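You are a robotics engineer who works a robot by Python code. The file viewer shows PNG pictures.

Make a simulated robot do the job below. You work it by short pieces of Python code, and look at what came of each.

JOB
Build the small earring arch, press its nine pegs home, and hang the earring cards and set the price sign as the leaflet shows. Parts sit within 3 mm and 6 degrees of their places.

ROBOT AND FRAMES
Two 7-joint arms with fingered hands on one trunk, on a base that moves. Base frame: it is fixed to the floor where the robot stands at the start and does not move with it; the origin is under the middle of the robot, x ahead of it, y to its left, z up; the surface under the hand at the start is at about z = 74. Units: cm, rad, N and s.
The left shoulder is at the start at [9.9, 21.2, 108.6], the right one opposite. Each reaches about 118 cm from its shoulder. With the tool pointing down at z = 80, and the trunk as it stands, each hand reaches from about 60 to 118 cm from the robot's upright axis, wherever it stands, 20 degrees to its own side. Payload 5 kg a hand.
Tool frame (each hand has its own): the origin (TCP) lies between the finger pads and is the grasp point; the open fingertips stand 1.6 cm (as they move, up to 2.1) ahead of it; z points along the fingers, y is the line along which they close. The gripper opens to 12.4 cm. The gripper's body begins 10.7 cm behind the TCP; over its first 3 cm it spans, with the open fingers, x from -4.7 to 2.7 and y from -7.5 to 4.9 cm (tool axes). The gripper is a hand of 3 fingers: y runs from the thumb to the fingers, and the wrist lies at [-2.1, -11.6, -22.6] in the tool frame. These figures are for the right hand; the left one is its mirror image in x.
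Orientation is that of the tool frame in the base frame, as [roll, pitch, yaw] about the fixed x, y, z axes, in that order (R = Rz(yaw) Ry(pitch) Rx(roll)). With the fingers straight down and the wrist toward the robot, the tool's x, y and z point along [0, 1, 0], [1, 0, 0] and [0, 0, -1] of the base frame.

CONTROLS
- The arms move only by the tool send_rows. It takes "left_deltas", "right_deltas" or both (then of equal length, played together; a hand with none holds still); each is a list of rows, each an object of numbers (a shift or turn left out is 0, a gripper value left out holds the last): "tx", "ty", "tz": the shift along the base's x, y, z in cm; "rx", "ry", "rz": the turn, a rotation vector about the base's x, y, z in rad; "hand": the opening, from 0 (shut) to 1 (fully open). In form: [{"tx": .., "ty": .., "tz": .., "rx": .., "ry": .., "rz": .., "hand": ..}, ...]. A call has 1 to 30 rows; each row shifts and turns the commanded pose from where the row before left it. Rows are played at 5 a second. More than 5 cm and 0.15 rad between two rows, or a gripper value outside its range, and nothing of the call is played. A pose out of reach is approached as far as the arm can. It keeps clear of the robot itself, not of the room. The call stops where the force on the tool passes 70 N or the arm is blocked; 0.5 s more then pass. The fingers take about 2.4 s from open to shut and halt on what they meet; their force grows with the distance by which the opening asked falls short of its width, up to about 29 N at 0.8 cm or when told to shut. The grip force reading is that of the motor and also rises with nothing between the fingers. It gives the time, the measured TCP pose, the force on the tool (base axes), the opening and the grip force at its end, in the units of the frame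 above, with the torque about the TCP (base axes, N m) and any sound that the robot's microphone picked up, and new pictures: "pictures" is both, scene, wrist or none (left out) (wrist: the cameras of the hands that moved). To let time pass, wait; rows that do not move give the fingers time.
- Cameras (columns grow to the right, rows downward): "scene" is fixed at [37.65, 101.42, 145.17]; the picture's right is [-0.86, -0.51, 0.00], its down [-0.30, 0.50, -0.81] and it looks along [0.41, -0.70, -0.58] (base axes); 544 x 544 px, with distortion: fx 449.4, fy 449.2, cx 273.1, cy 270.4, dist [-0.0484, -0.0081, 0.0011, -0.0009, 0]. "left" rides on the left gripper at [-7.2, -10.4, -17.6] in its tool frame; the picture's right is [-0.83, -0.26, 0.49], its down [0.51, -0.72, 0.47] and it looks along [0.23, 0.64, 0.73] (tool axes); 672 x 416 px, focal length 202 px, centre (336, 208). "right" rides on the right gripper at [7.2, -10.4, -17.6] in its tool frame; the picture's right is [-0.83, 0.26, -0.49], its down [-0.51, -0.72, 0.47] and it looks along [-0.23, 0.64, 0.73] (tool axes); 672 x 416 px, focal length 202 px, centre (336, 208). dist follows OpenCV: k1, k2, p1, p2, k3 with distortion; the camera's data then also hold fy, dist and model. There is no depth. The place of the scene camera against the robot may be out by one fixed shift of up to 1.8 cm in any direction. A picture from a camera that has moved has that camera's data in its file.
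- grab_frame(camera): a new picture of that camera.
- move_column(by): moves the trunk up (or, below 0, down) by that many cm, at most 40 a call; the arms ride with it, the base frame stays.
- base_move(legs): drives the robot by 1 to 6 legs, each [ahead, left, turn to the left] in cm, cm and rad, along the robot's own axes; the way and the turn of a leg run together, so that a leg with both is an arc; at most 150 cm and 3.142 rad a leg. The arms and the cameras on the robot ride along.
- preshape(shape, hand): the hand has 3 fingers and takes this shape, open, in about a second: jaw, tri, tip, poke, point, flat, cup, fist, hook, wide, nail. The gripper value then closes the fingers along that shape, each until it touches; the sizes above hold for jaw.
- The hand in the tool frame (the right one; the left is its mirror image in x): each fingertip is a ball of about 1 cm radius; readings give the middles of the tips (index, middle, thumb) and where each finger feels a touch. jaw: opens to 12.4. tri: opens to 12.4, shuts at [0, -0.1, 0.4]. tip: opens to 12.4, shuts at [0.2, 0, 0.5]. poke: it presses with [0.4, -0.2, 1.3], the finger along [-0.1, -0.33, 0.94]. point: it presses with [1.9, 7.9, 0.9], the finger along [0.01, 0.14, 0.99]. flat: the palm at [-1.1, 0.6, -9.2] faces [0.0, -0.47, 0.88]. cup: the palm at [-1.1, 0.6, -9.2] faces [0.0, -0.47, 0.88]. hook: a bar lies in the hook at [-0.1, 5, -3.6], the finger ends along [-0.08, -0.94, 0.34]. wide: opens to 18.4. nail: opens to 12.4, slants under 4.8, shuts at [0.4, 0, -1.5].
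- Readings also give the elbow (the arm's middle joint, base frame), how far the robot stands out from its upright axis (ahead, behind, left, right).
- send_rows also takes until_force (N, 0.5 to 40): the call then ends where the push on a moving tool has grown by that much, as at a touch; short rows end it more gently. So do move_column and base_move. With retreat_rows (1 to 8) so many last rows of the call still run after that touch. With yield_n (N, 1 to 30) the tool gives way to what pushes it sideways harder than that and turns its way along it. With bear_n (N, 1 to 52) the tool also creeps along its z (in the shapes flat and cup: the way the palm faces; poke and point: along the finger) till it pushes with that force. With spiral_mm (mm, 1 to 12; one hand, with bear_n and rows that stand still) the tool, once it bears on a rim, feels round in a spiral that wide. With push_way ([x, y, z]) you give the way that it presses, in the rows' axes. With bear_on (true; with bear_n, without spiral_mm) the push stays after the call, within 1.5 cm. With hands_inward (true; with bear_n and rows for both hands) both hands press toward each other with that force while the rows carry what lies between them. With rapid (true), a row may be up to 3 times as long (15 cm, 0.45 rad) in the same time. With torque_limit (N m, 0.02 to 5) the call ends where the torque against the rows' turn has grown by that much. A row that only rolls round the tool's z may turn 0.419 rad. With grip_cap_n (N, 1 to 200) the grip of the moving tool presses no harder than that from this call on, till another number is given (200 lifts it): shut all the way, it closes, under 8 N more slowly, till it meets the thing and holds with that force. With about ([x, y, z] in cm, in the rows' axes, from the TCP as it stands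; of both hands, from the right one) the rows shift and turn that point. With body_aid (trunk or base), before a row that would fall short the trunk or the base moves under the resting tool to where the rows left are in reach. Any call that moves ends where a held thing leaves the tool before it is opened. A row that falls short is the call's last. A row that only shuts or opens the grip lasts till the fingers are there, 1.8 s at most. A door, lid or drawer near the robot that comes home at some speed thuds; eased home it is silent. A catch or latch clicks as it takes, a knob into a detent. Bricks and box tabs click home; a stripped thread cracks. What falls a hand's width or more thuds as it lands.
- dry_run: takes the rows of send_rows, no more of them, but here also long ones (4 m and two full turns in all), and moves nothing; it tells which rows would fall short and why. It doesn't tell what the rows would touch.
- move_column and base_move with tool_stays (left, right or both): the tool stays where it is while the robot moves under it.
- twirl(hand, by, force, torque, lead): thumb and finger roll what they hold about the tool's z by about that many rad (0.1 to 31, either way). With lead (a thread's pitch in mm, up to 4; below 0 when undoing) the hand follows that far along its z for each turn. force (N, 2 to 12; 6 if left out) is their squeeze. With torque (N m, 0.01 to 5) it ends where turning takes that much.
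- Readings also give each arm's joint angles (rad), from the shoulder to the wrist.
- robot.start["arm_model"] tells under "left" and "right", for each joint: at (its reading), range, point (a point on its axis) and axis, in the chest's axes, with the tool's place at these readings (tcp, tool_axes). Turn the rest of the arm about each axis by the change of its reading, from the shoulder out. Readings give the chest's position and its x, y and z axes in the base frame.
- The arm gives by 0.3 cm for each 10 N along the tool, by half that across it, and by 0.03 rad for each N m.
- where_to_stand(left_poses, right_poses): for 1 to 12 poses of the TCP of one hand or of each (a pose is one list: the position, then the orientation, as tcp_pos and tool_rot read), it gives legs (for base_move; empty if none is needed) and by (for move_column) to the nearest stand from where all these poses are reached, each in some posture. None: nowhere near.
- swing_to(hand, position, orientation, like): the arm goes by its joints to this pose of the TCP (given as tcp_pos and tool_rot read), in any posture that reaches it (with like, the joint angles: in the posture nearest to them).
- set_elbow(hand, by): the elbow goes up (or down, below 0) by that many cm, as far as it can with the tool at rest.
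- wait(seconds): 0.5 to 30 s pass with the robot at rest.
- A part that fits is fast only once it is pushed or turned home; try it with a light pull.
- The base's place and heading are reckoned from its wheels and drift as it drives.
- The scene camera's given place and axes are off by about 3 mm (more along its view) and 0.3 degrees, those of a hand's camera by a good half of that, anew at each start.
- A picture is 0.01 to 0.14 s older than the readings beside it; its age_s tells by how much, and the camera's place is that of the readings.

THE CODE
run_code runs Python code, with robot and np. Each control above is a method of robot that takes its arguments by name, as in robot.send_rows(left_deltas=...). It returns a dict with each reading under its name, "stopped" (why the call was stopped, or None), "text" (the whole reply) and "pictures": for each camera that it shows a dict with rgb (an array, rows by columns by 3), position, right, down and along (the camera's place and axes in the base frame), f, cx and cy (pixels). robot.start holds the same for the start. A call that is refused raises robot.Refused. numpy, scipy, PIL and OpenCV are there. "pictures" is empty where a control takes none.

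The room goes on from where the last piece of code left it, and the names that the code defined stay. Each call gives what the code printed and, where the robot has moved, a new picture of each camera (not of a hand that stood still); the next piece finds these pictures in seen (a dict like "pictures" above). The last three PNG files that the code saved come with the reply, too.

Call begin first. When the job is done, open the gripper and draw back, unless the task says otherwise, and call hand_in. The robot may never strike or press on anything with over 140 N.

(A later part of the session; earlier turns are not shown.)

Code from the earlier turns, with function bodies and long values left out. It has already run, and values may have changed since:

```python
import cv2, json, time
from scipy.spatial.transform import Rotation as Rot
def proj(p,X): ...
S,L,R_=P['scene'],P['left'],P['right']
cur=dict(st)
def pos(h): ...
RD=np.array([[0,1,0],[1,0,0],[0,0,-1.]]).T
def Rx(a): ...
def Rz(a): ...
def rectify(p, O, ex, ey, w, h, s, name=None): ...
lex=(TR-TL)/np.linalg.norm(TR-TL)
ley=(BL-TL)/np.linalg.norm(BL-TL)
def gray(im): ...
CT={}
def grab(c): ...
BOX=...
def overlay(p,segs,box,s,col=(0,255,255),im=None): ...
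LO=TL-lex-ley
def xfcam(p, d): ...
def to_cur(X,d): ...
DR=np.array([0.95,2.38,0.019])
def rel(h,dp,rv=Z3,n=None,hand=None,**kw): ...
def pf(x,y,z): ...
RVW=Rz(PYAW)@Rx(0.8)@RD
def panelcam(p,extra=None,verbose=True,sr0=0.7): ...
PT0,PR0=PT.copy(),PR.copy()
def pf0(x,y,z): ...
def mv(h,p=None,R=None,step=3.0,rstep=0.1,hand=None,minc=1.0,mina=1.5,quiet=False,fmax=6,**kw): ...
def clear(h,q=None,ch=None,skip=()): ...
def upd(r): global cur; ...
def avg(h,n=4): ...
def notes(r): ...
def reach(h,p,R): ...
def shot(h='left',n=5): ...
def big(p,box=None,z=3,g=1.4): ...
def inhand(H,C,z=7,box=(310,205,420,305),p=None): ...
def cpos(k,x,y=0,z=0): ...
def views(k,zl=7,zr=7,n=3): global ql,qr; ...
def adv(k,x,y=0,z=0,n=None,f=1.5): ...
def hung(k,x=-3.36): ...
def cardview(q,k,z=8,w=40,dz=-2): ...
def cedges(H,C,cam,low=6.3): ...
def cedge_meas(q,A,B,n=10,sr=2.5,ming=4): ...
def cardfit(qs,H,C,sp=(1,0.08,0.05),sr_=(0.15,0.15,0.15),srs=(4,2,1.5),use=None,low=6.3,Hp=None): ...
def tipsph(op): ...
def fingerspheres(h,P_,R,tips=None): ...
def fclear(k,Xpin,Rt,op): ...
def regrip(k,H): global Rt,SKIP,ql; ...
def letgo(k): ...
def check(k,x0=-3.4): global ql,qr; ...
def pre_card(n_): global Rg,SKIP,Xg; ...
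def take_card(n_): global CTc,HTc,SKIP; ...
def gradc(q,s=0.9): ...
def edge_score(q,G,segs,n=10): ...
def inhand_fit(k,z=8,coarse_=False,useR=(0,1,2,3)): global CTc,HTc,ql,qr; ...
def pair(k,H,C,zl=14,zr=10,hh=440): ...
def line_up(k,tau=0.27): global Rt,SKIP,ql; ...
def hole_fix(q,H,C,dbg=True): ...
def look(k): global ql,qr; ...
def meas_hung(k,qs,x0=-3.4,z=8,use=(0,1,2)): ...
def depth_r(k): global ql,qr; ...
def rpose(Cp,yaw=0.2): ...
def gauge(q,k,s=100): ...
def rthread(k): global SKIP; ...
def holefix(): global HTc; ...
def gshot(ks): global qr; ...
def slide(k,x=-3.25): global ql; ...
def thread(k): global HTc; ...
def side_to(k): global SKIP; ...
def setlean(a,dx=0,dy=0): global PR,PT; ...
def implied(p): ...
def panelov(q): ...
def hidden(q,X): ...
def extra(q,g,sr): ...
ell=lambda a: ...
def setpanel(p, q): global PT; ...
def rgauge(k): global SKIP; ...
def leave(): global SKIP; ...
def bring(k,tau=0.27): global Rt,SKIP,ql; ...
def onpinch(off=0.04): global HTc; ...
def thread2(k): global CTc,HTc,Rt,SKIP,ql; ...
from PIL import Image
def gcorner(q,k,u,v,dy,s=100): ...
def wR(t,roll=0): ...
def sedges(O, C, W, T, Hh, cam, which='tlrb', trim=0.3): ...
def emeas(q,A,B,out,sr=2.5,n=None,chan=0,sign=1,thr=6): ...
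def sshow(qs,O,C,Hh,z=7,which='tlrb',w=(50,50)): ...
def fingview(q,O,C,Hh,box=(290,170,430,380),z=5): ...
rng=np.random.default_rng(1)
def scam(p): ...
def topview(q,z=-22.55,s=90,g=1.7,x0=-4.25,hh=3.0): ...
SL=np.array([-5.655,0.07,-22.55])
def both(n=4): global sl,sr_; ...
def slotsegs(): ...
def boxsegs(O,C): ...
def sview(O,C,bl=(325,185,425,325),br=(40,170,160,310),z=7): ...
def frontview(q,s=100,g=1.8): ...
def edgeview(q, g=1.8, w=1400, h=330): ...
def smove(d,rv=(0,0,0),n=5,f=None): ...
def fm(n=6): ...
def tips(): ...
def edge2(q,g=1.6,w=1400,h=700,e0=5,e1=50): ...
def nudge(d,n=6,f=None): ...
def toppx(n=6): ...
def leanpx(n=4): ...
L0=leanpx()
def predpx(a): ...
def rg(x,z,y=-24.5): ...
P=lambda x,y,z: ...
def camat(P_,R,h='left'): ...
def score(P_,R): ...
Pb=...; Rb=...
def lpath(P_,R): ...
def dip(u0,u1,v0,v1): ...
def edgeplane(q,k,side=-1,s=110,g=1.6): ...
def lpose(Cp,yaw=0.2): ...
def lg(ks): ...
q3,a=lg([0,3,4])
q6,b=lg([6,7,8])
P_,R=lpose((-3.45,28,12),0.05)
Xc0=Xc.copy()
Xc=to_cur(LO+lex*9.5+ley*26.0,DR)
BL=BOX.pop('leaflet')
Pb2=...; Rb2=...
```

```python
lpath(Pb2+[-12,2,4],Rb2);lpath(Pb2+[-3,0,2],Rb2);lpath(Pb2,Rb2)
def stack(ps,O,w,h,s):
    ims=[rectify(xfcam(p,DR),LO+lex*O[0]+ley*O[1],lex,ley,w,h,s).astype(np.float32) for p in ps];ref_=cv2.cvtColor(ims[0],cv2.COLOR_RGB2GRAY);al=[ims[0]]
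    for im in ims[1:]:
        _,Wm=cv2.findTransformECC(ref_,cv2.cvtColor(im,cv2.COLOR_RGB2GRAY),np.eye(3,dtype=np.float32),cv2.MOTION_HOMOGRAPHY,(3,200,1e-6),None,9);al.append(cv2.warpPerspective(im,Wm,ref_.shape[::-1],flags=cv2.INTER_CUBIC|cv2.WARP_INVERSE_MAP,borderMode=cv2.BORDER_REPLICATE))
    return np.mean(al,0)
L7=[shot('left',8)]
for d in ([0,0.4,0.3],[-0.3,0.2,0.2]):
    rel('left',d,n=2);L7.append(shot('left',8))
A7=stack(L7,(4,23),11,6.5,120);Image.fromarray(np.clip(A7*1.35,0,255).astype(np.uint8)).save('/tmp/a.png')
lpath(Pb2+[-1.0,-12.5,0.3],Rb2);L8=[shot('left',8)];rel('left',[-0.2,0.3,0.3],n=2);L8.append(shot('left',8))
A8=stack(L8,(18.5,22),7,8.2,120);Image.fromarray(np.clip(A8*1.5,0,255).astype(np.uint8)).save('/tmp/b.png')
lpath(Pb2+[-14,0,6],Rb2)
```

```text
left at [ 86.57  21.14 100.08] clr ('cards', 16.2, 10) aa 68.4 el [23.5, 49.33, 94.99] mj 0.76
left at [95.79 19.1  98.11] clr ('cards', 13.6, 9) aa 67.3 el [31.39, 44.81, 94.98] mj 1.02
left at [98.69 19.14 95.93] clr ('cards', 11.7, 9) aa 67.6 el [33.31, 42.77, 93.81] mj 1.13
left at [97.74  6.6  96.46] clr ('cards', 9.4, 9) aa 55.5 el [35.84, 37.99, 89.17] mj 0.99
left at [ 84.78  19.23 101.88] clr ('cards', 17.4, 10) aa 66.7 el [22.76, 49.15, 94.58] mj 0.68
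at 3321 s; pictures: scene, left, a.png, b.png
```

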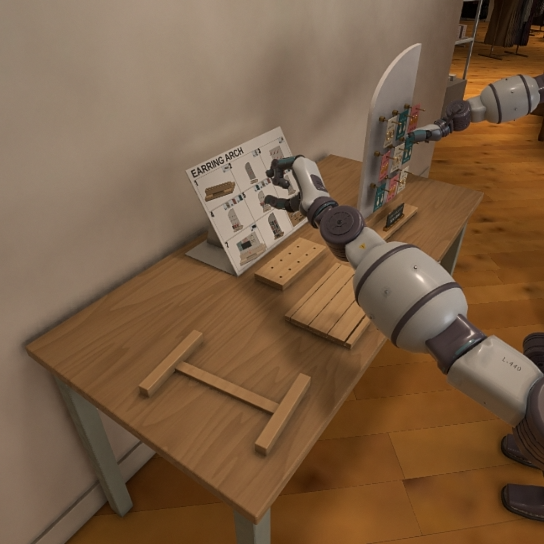

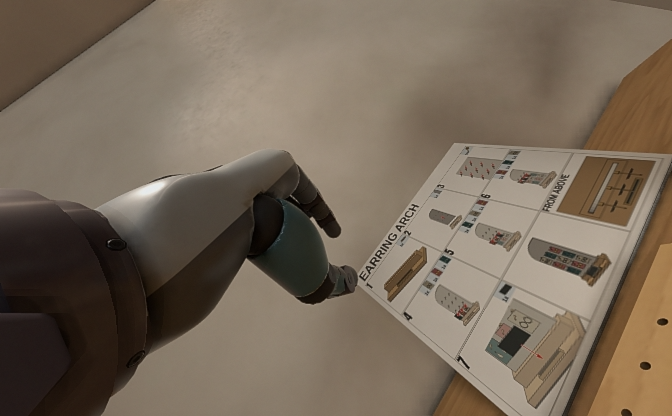

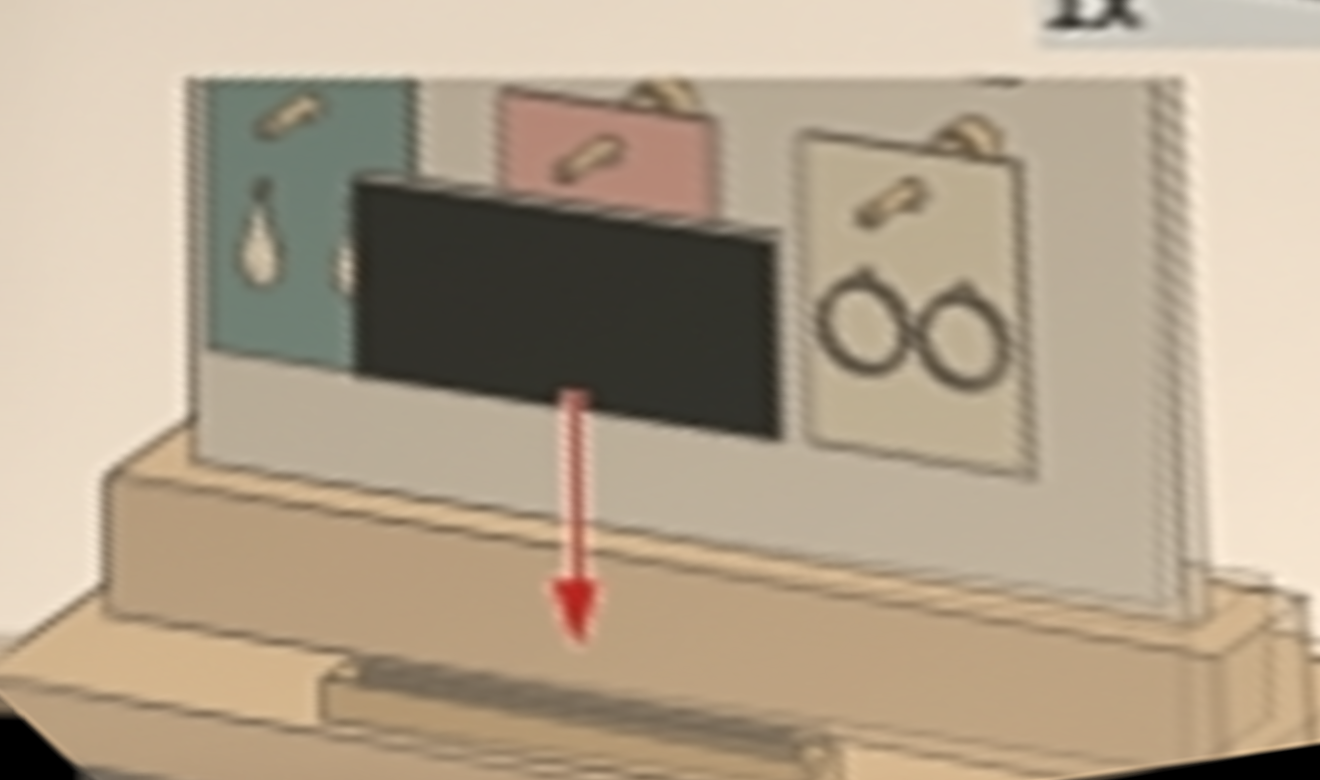

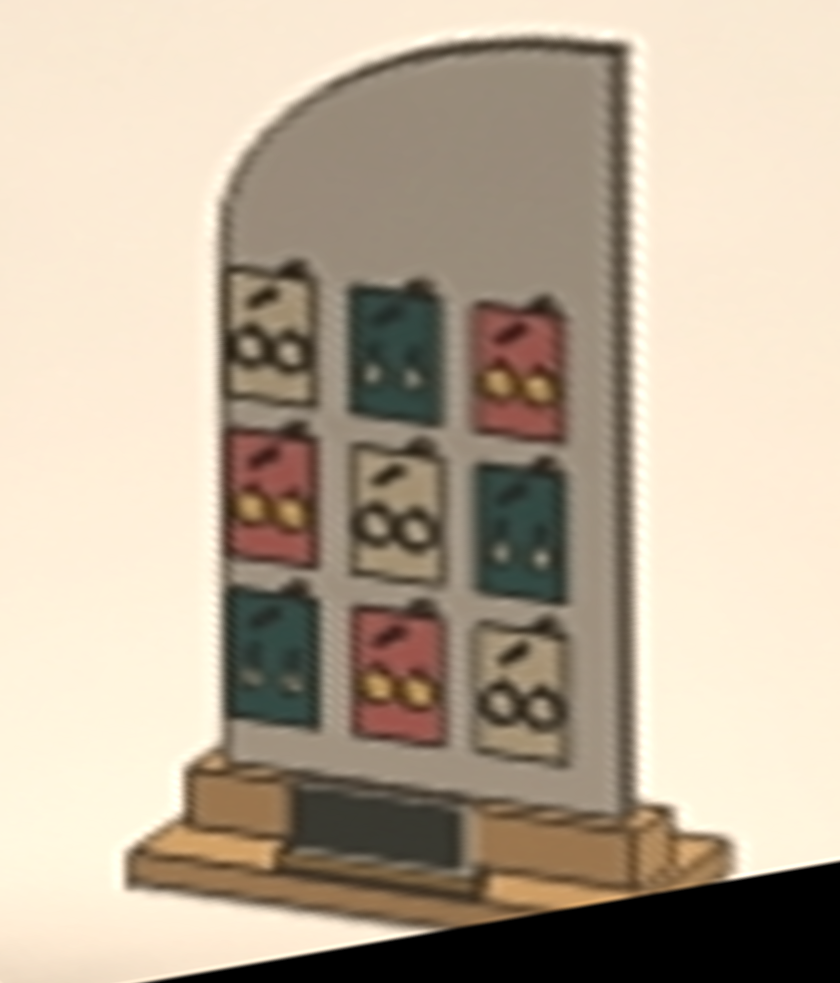

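```python
lpath(np.array([70,24,104.]),Rz(-0.1)@RD@Rx(0.4))
SKIP=set()
mv('right',pos('right')+PR0@[0,-8,6],step=2.5)
mv('right',pos('right')+np.array([-12,-4,5.]),step=2.5)
for h in ('left','right'):
    r=upd(robot.preshape(shape='jaw',hand=h));notes(r)
r=upd(robot.send_rows(left_deltas=[dict(hand=1.0),{},{}],right_deltas=[dict(hand=1.0),{},{}],grip_cap_n=200));notes(r)
r=upd(robot.wait(seconds=5));notes(r)
print(cur['left_opening'],cur['right_opening'],clear('left'),clear('right'),cur['left_wrist_force'],cur['right_wrist_force'],round(leanpx(3)-L0,2))
s_=np.mean([grab('scene')['rgb'] for i in range(4)],0).astype(np.uint8);f_=lambda a:cv2.resize(a[110:470,120:460],None,fx=3,fy=3,interpolation=cv2.INTER_CUBIC)
o=np.stack([gray(f_(S['rgb'])),gray(f_(s_)),gray(f_(s_))],-1);Image.fromarray(np.clip(o*1.5,0,255).astype(np.uint8)).save('/tmp/a.png')
Image.fromarray(cv2.resize(np.clip(s_[30:260,315:445]*1.4,0,255).astype(np.uint8),None,fx=5,fy=5,interpolation=cv2.INTER_CUBIC)).save('/tmp/b.png')
```

```text
left at [ 70.07  23.95 104.  ] clr ('cards', 24.9, 22) aa 72.0 el [32.42, 48.21, 116.5] mj 0.36
right at [ 69.49 -58.56  91.06] clr ('table', 16.6, 29) aa 74.9 el [16.73, -80.91, 119.17] mj 0.18
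right at [ 57.53 -62.42  95.86] clr ('table', 21.6, 29) aa 75.0 el [3.57, -80.22, 120.83] mj 0.2
11.83 11.77 ('leaflet', 14.9, 26) ('table', 19.6, 29) [-0.1, -0.5, 0.0] [0.1, 0.1, -0.3] -5.84
at 3343 s; pictures: scene, right, left, a.png, b.png
```

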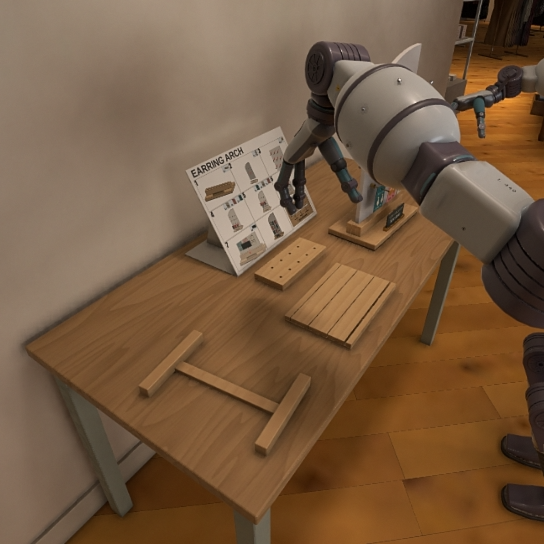

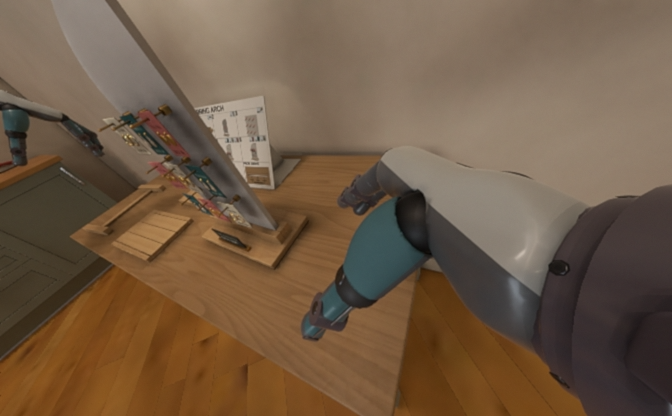

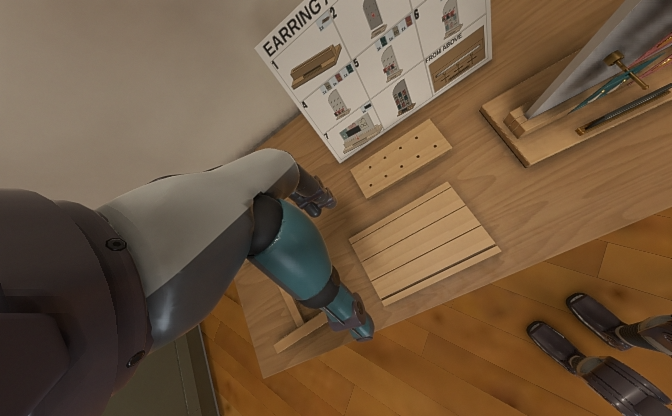

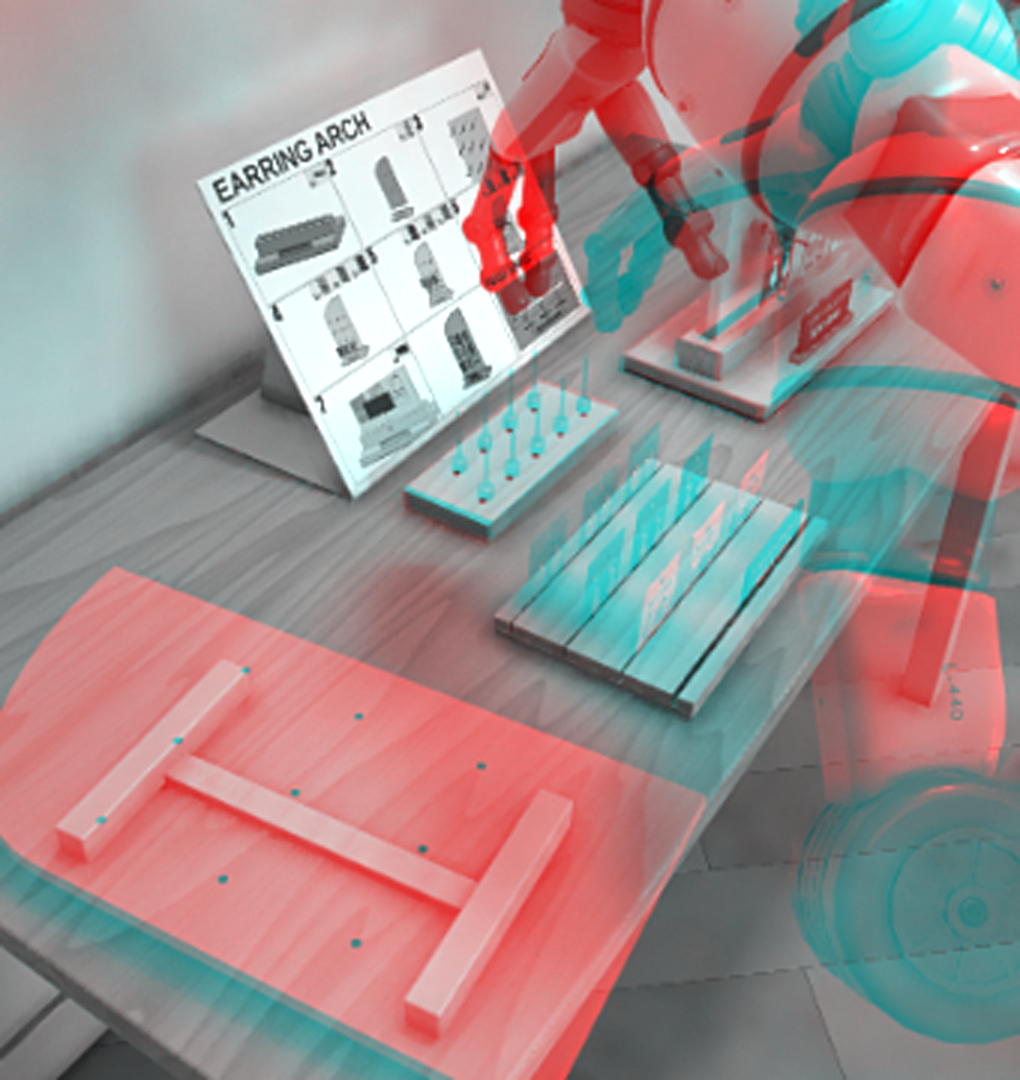

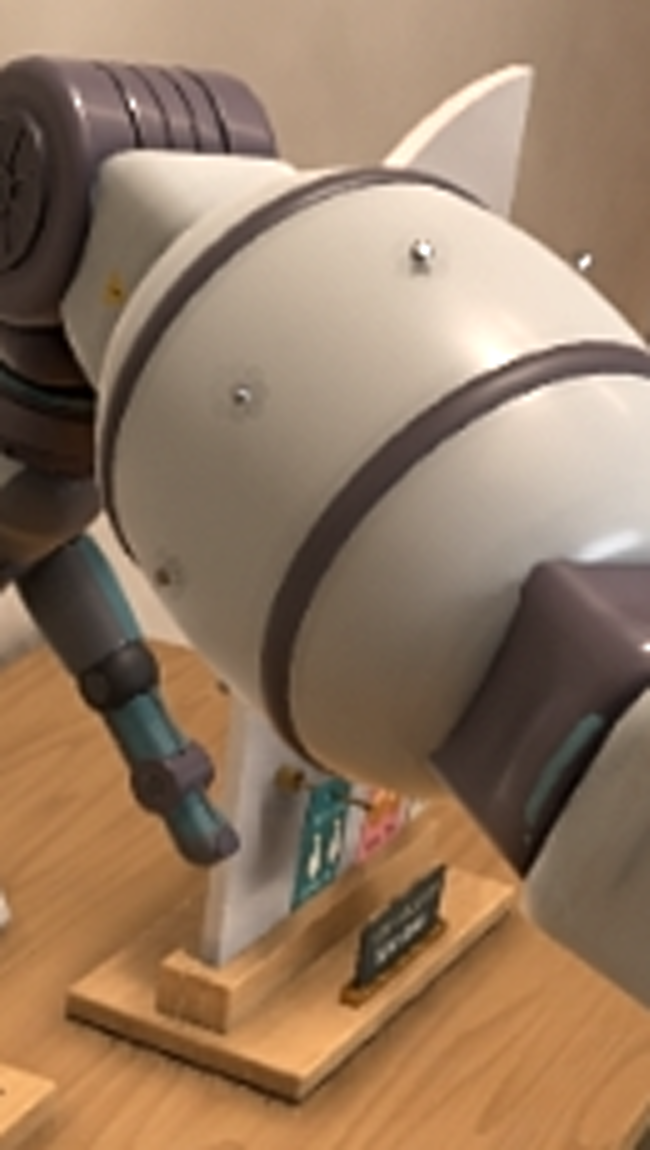

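```python
mv('left',np.array([60,33,90.]),Rz(0.1)@RD@Rx(0.45),step=2.5)
r=upd(robot.wait(seconds=5));notes(r);print(round(leanpx(3)-L0,2),cur['left_opening'],cur['right_opening'])
s_=np.mean([grab('scene')['rgb'] for i in range(4)],0).astype(np.uint8)
Image.fromarray(cv2.resize(np.clip(s_[30:260,315:445]*1.4,0,255).astype(np.uint8),None,fx=5,fy=5,interpolation=cv2.INTER_CUBIC)).save('/tmp/b.png')
sl=scam(shot('left',4));sr_=scam(avg('right',4));ims=[]
for q in (sl,sr_):
    u,v=proj(q,SL+[0,0,2])[0].astype(int);box=(max(u-45,0),max(v-35,0),max(u-45,0)+90,max(v-35,0)+70)
    if u<627 and v<381:
        im=big(q,box,8,1.6);overlay(q,[(P(0,y,0),P(0,y,4.05)) for y in (-5.5,5.5)]+[(P(0,-5.5,4.05),P(0,5.5,4.05))],box,8,im=im);ims.append(im)
Image.fromarray(np.hstack(ims)).save('/tmp/a.png')
```

```text
left at [60.01 33.07 90.07] clr ('cards', 9.6, 22) aa 77.4 el [19.38, 53.94, 111.57] mj 0.51
-3.47 11.83 11.77
at 3358 s; pictures: scene, left, b.png, a.png
```

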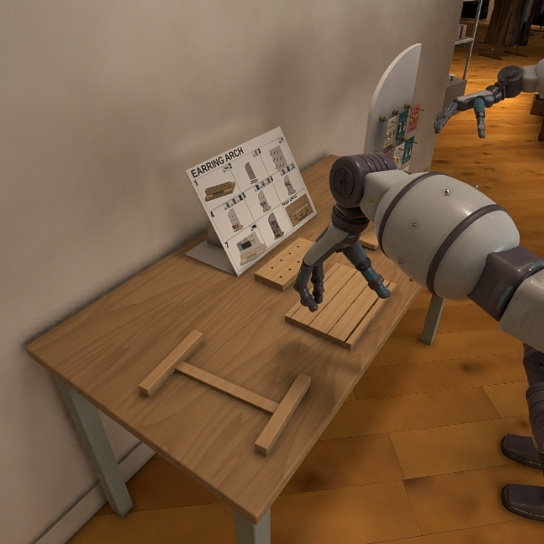

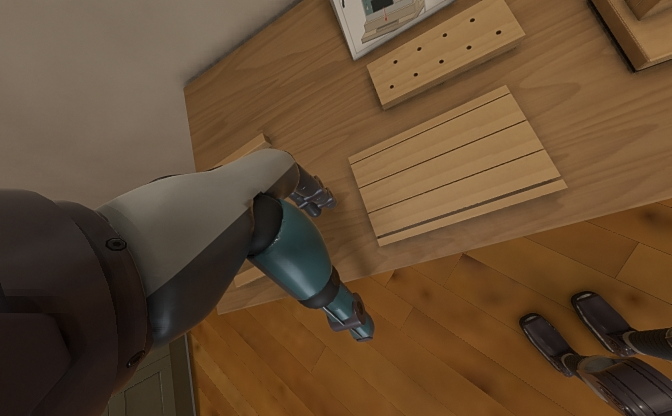

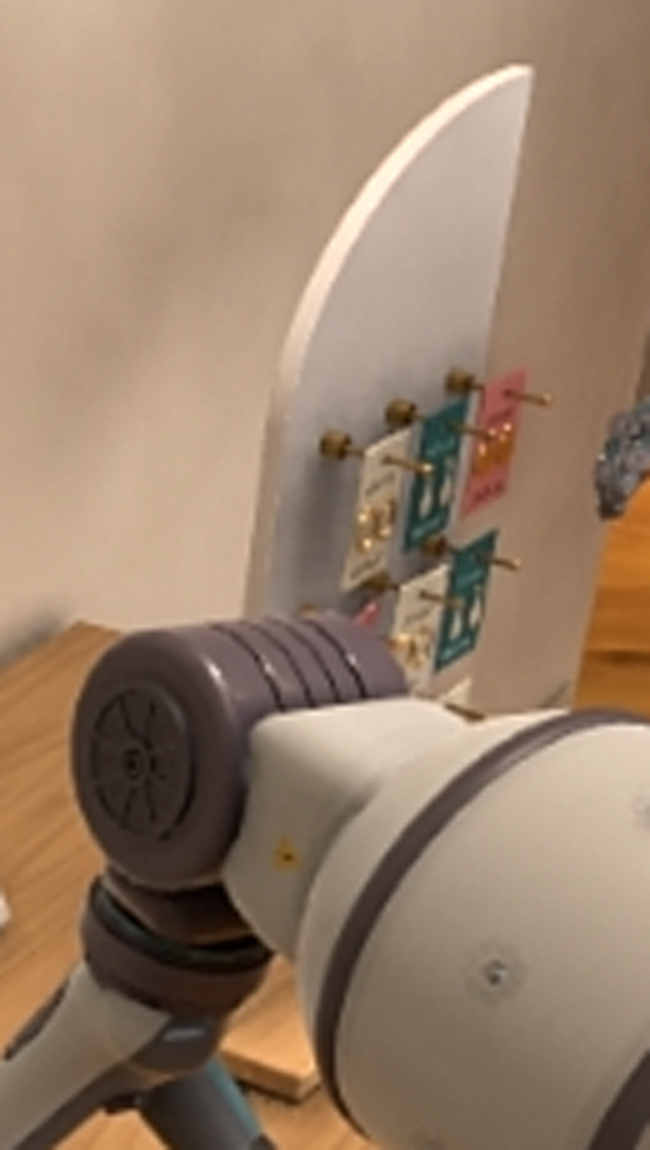

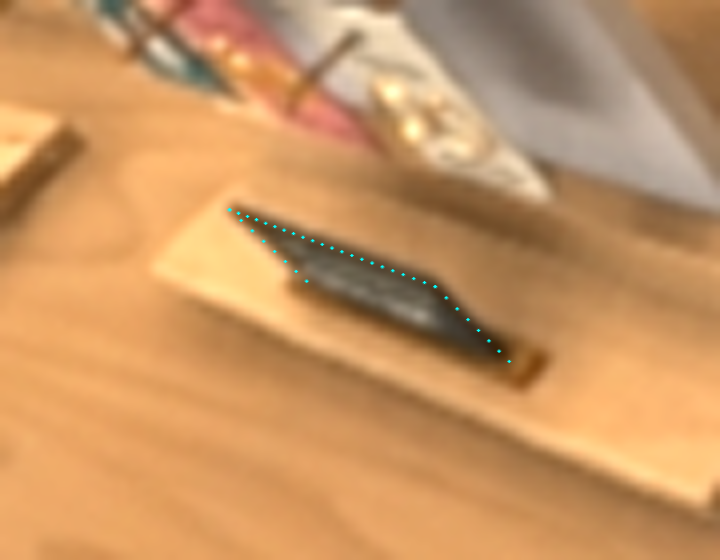

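Request:
hand_in()

```text
Handed in.
```

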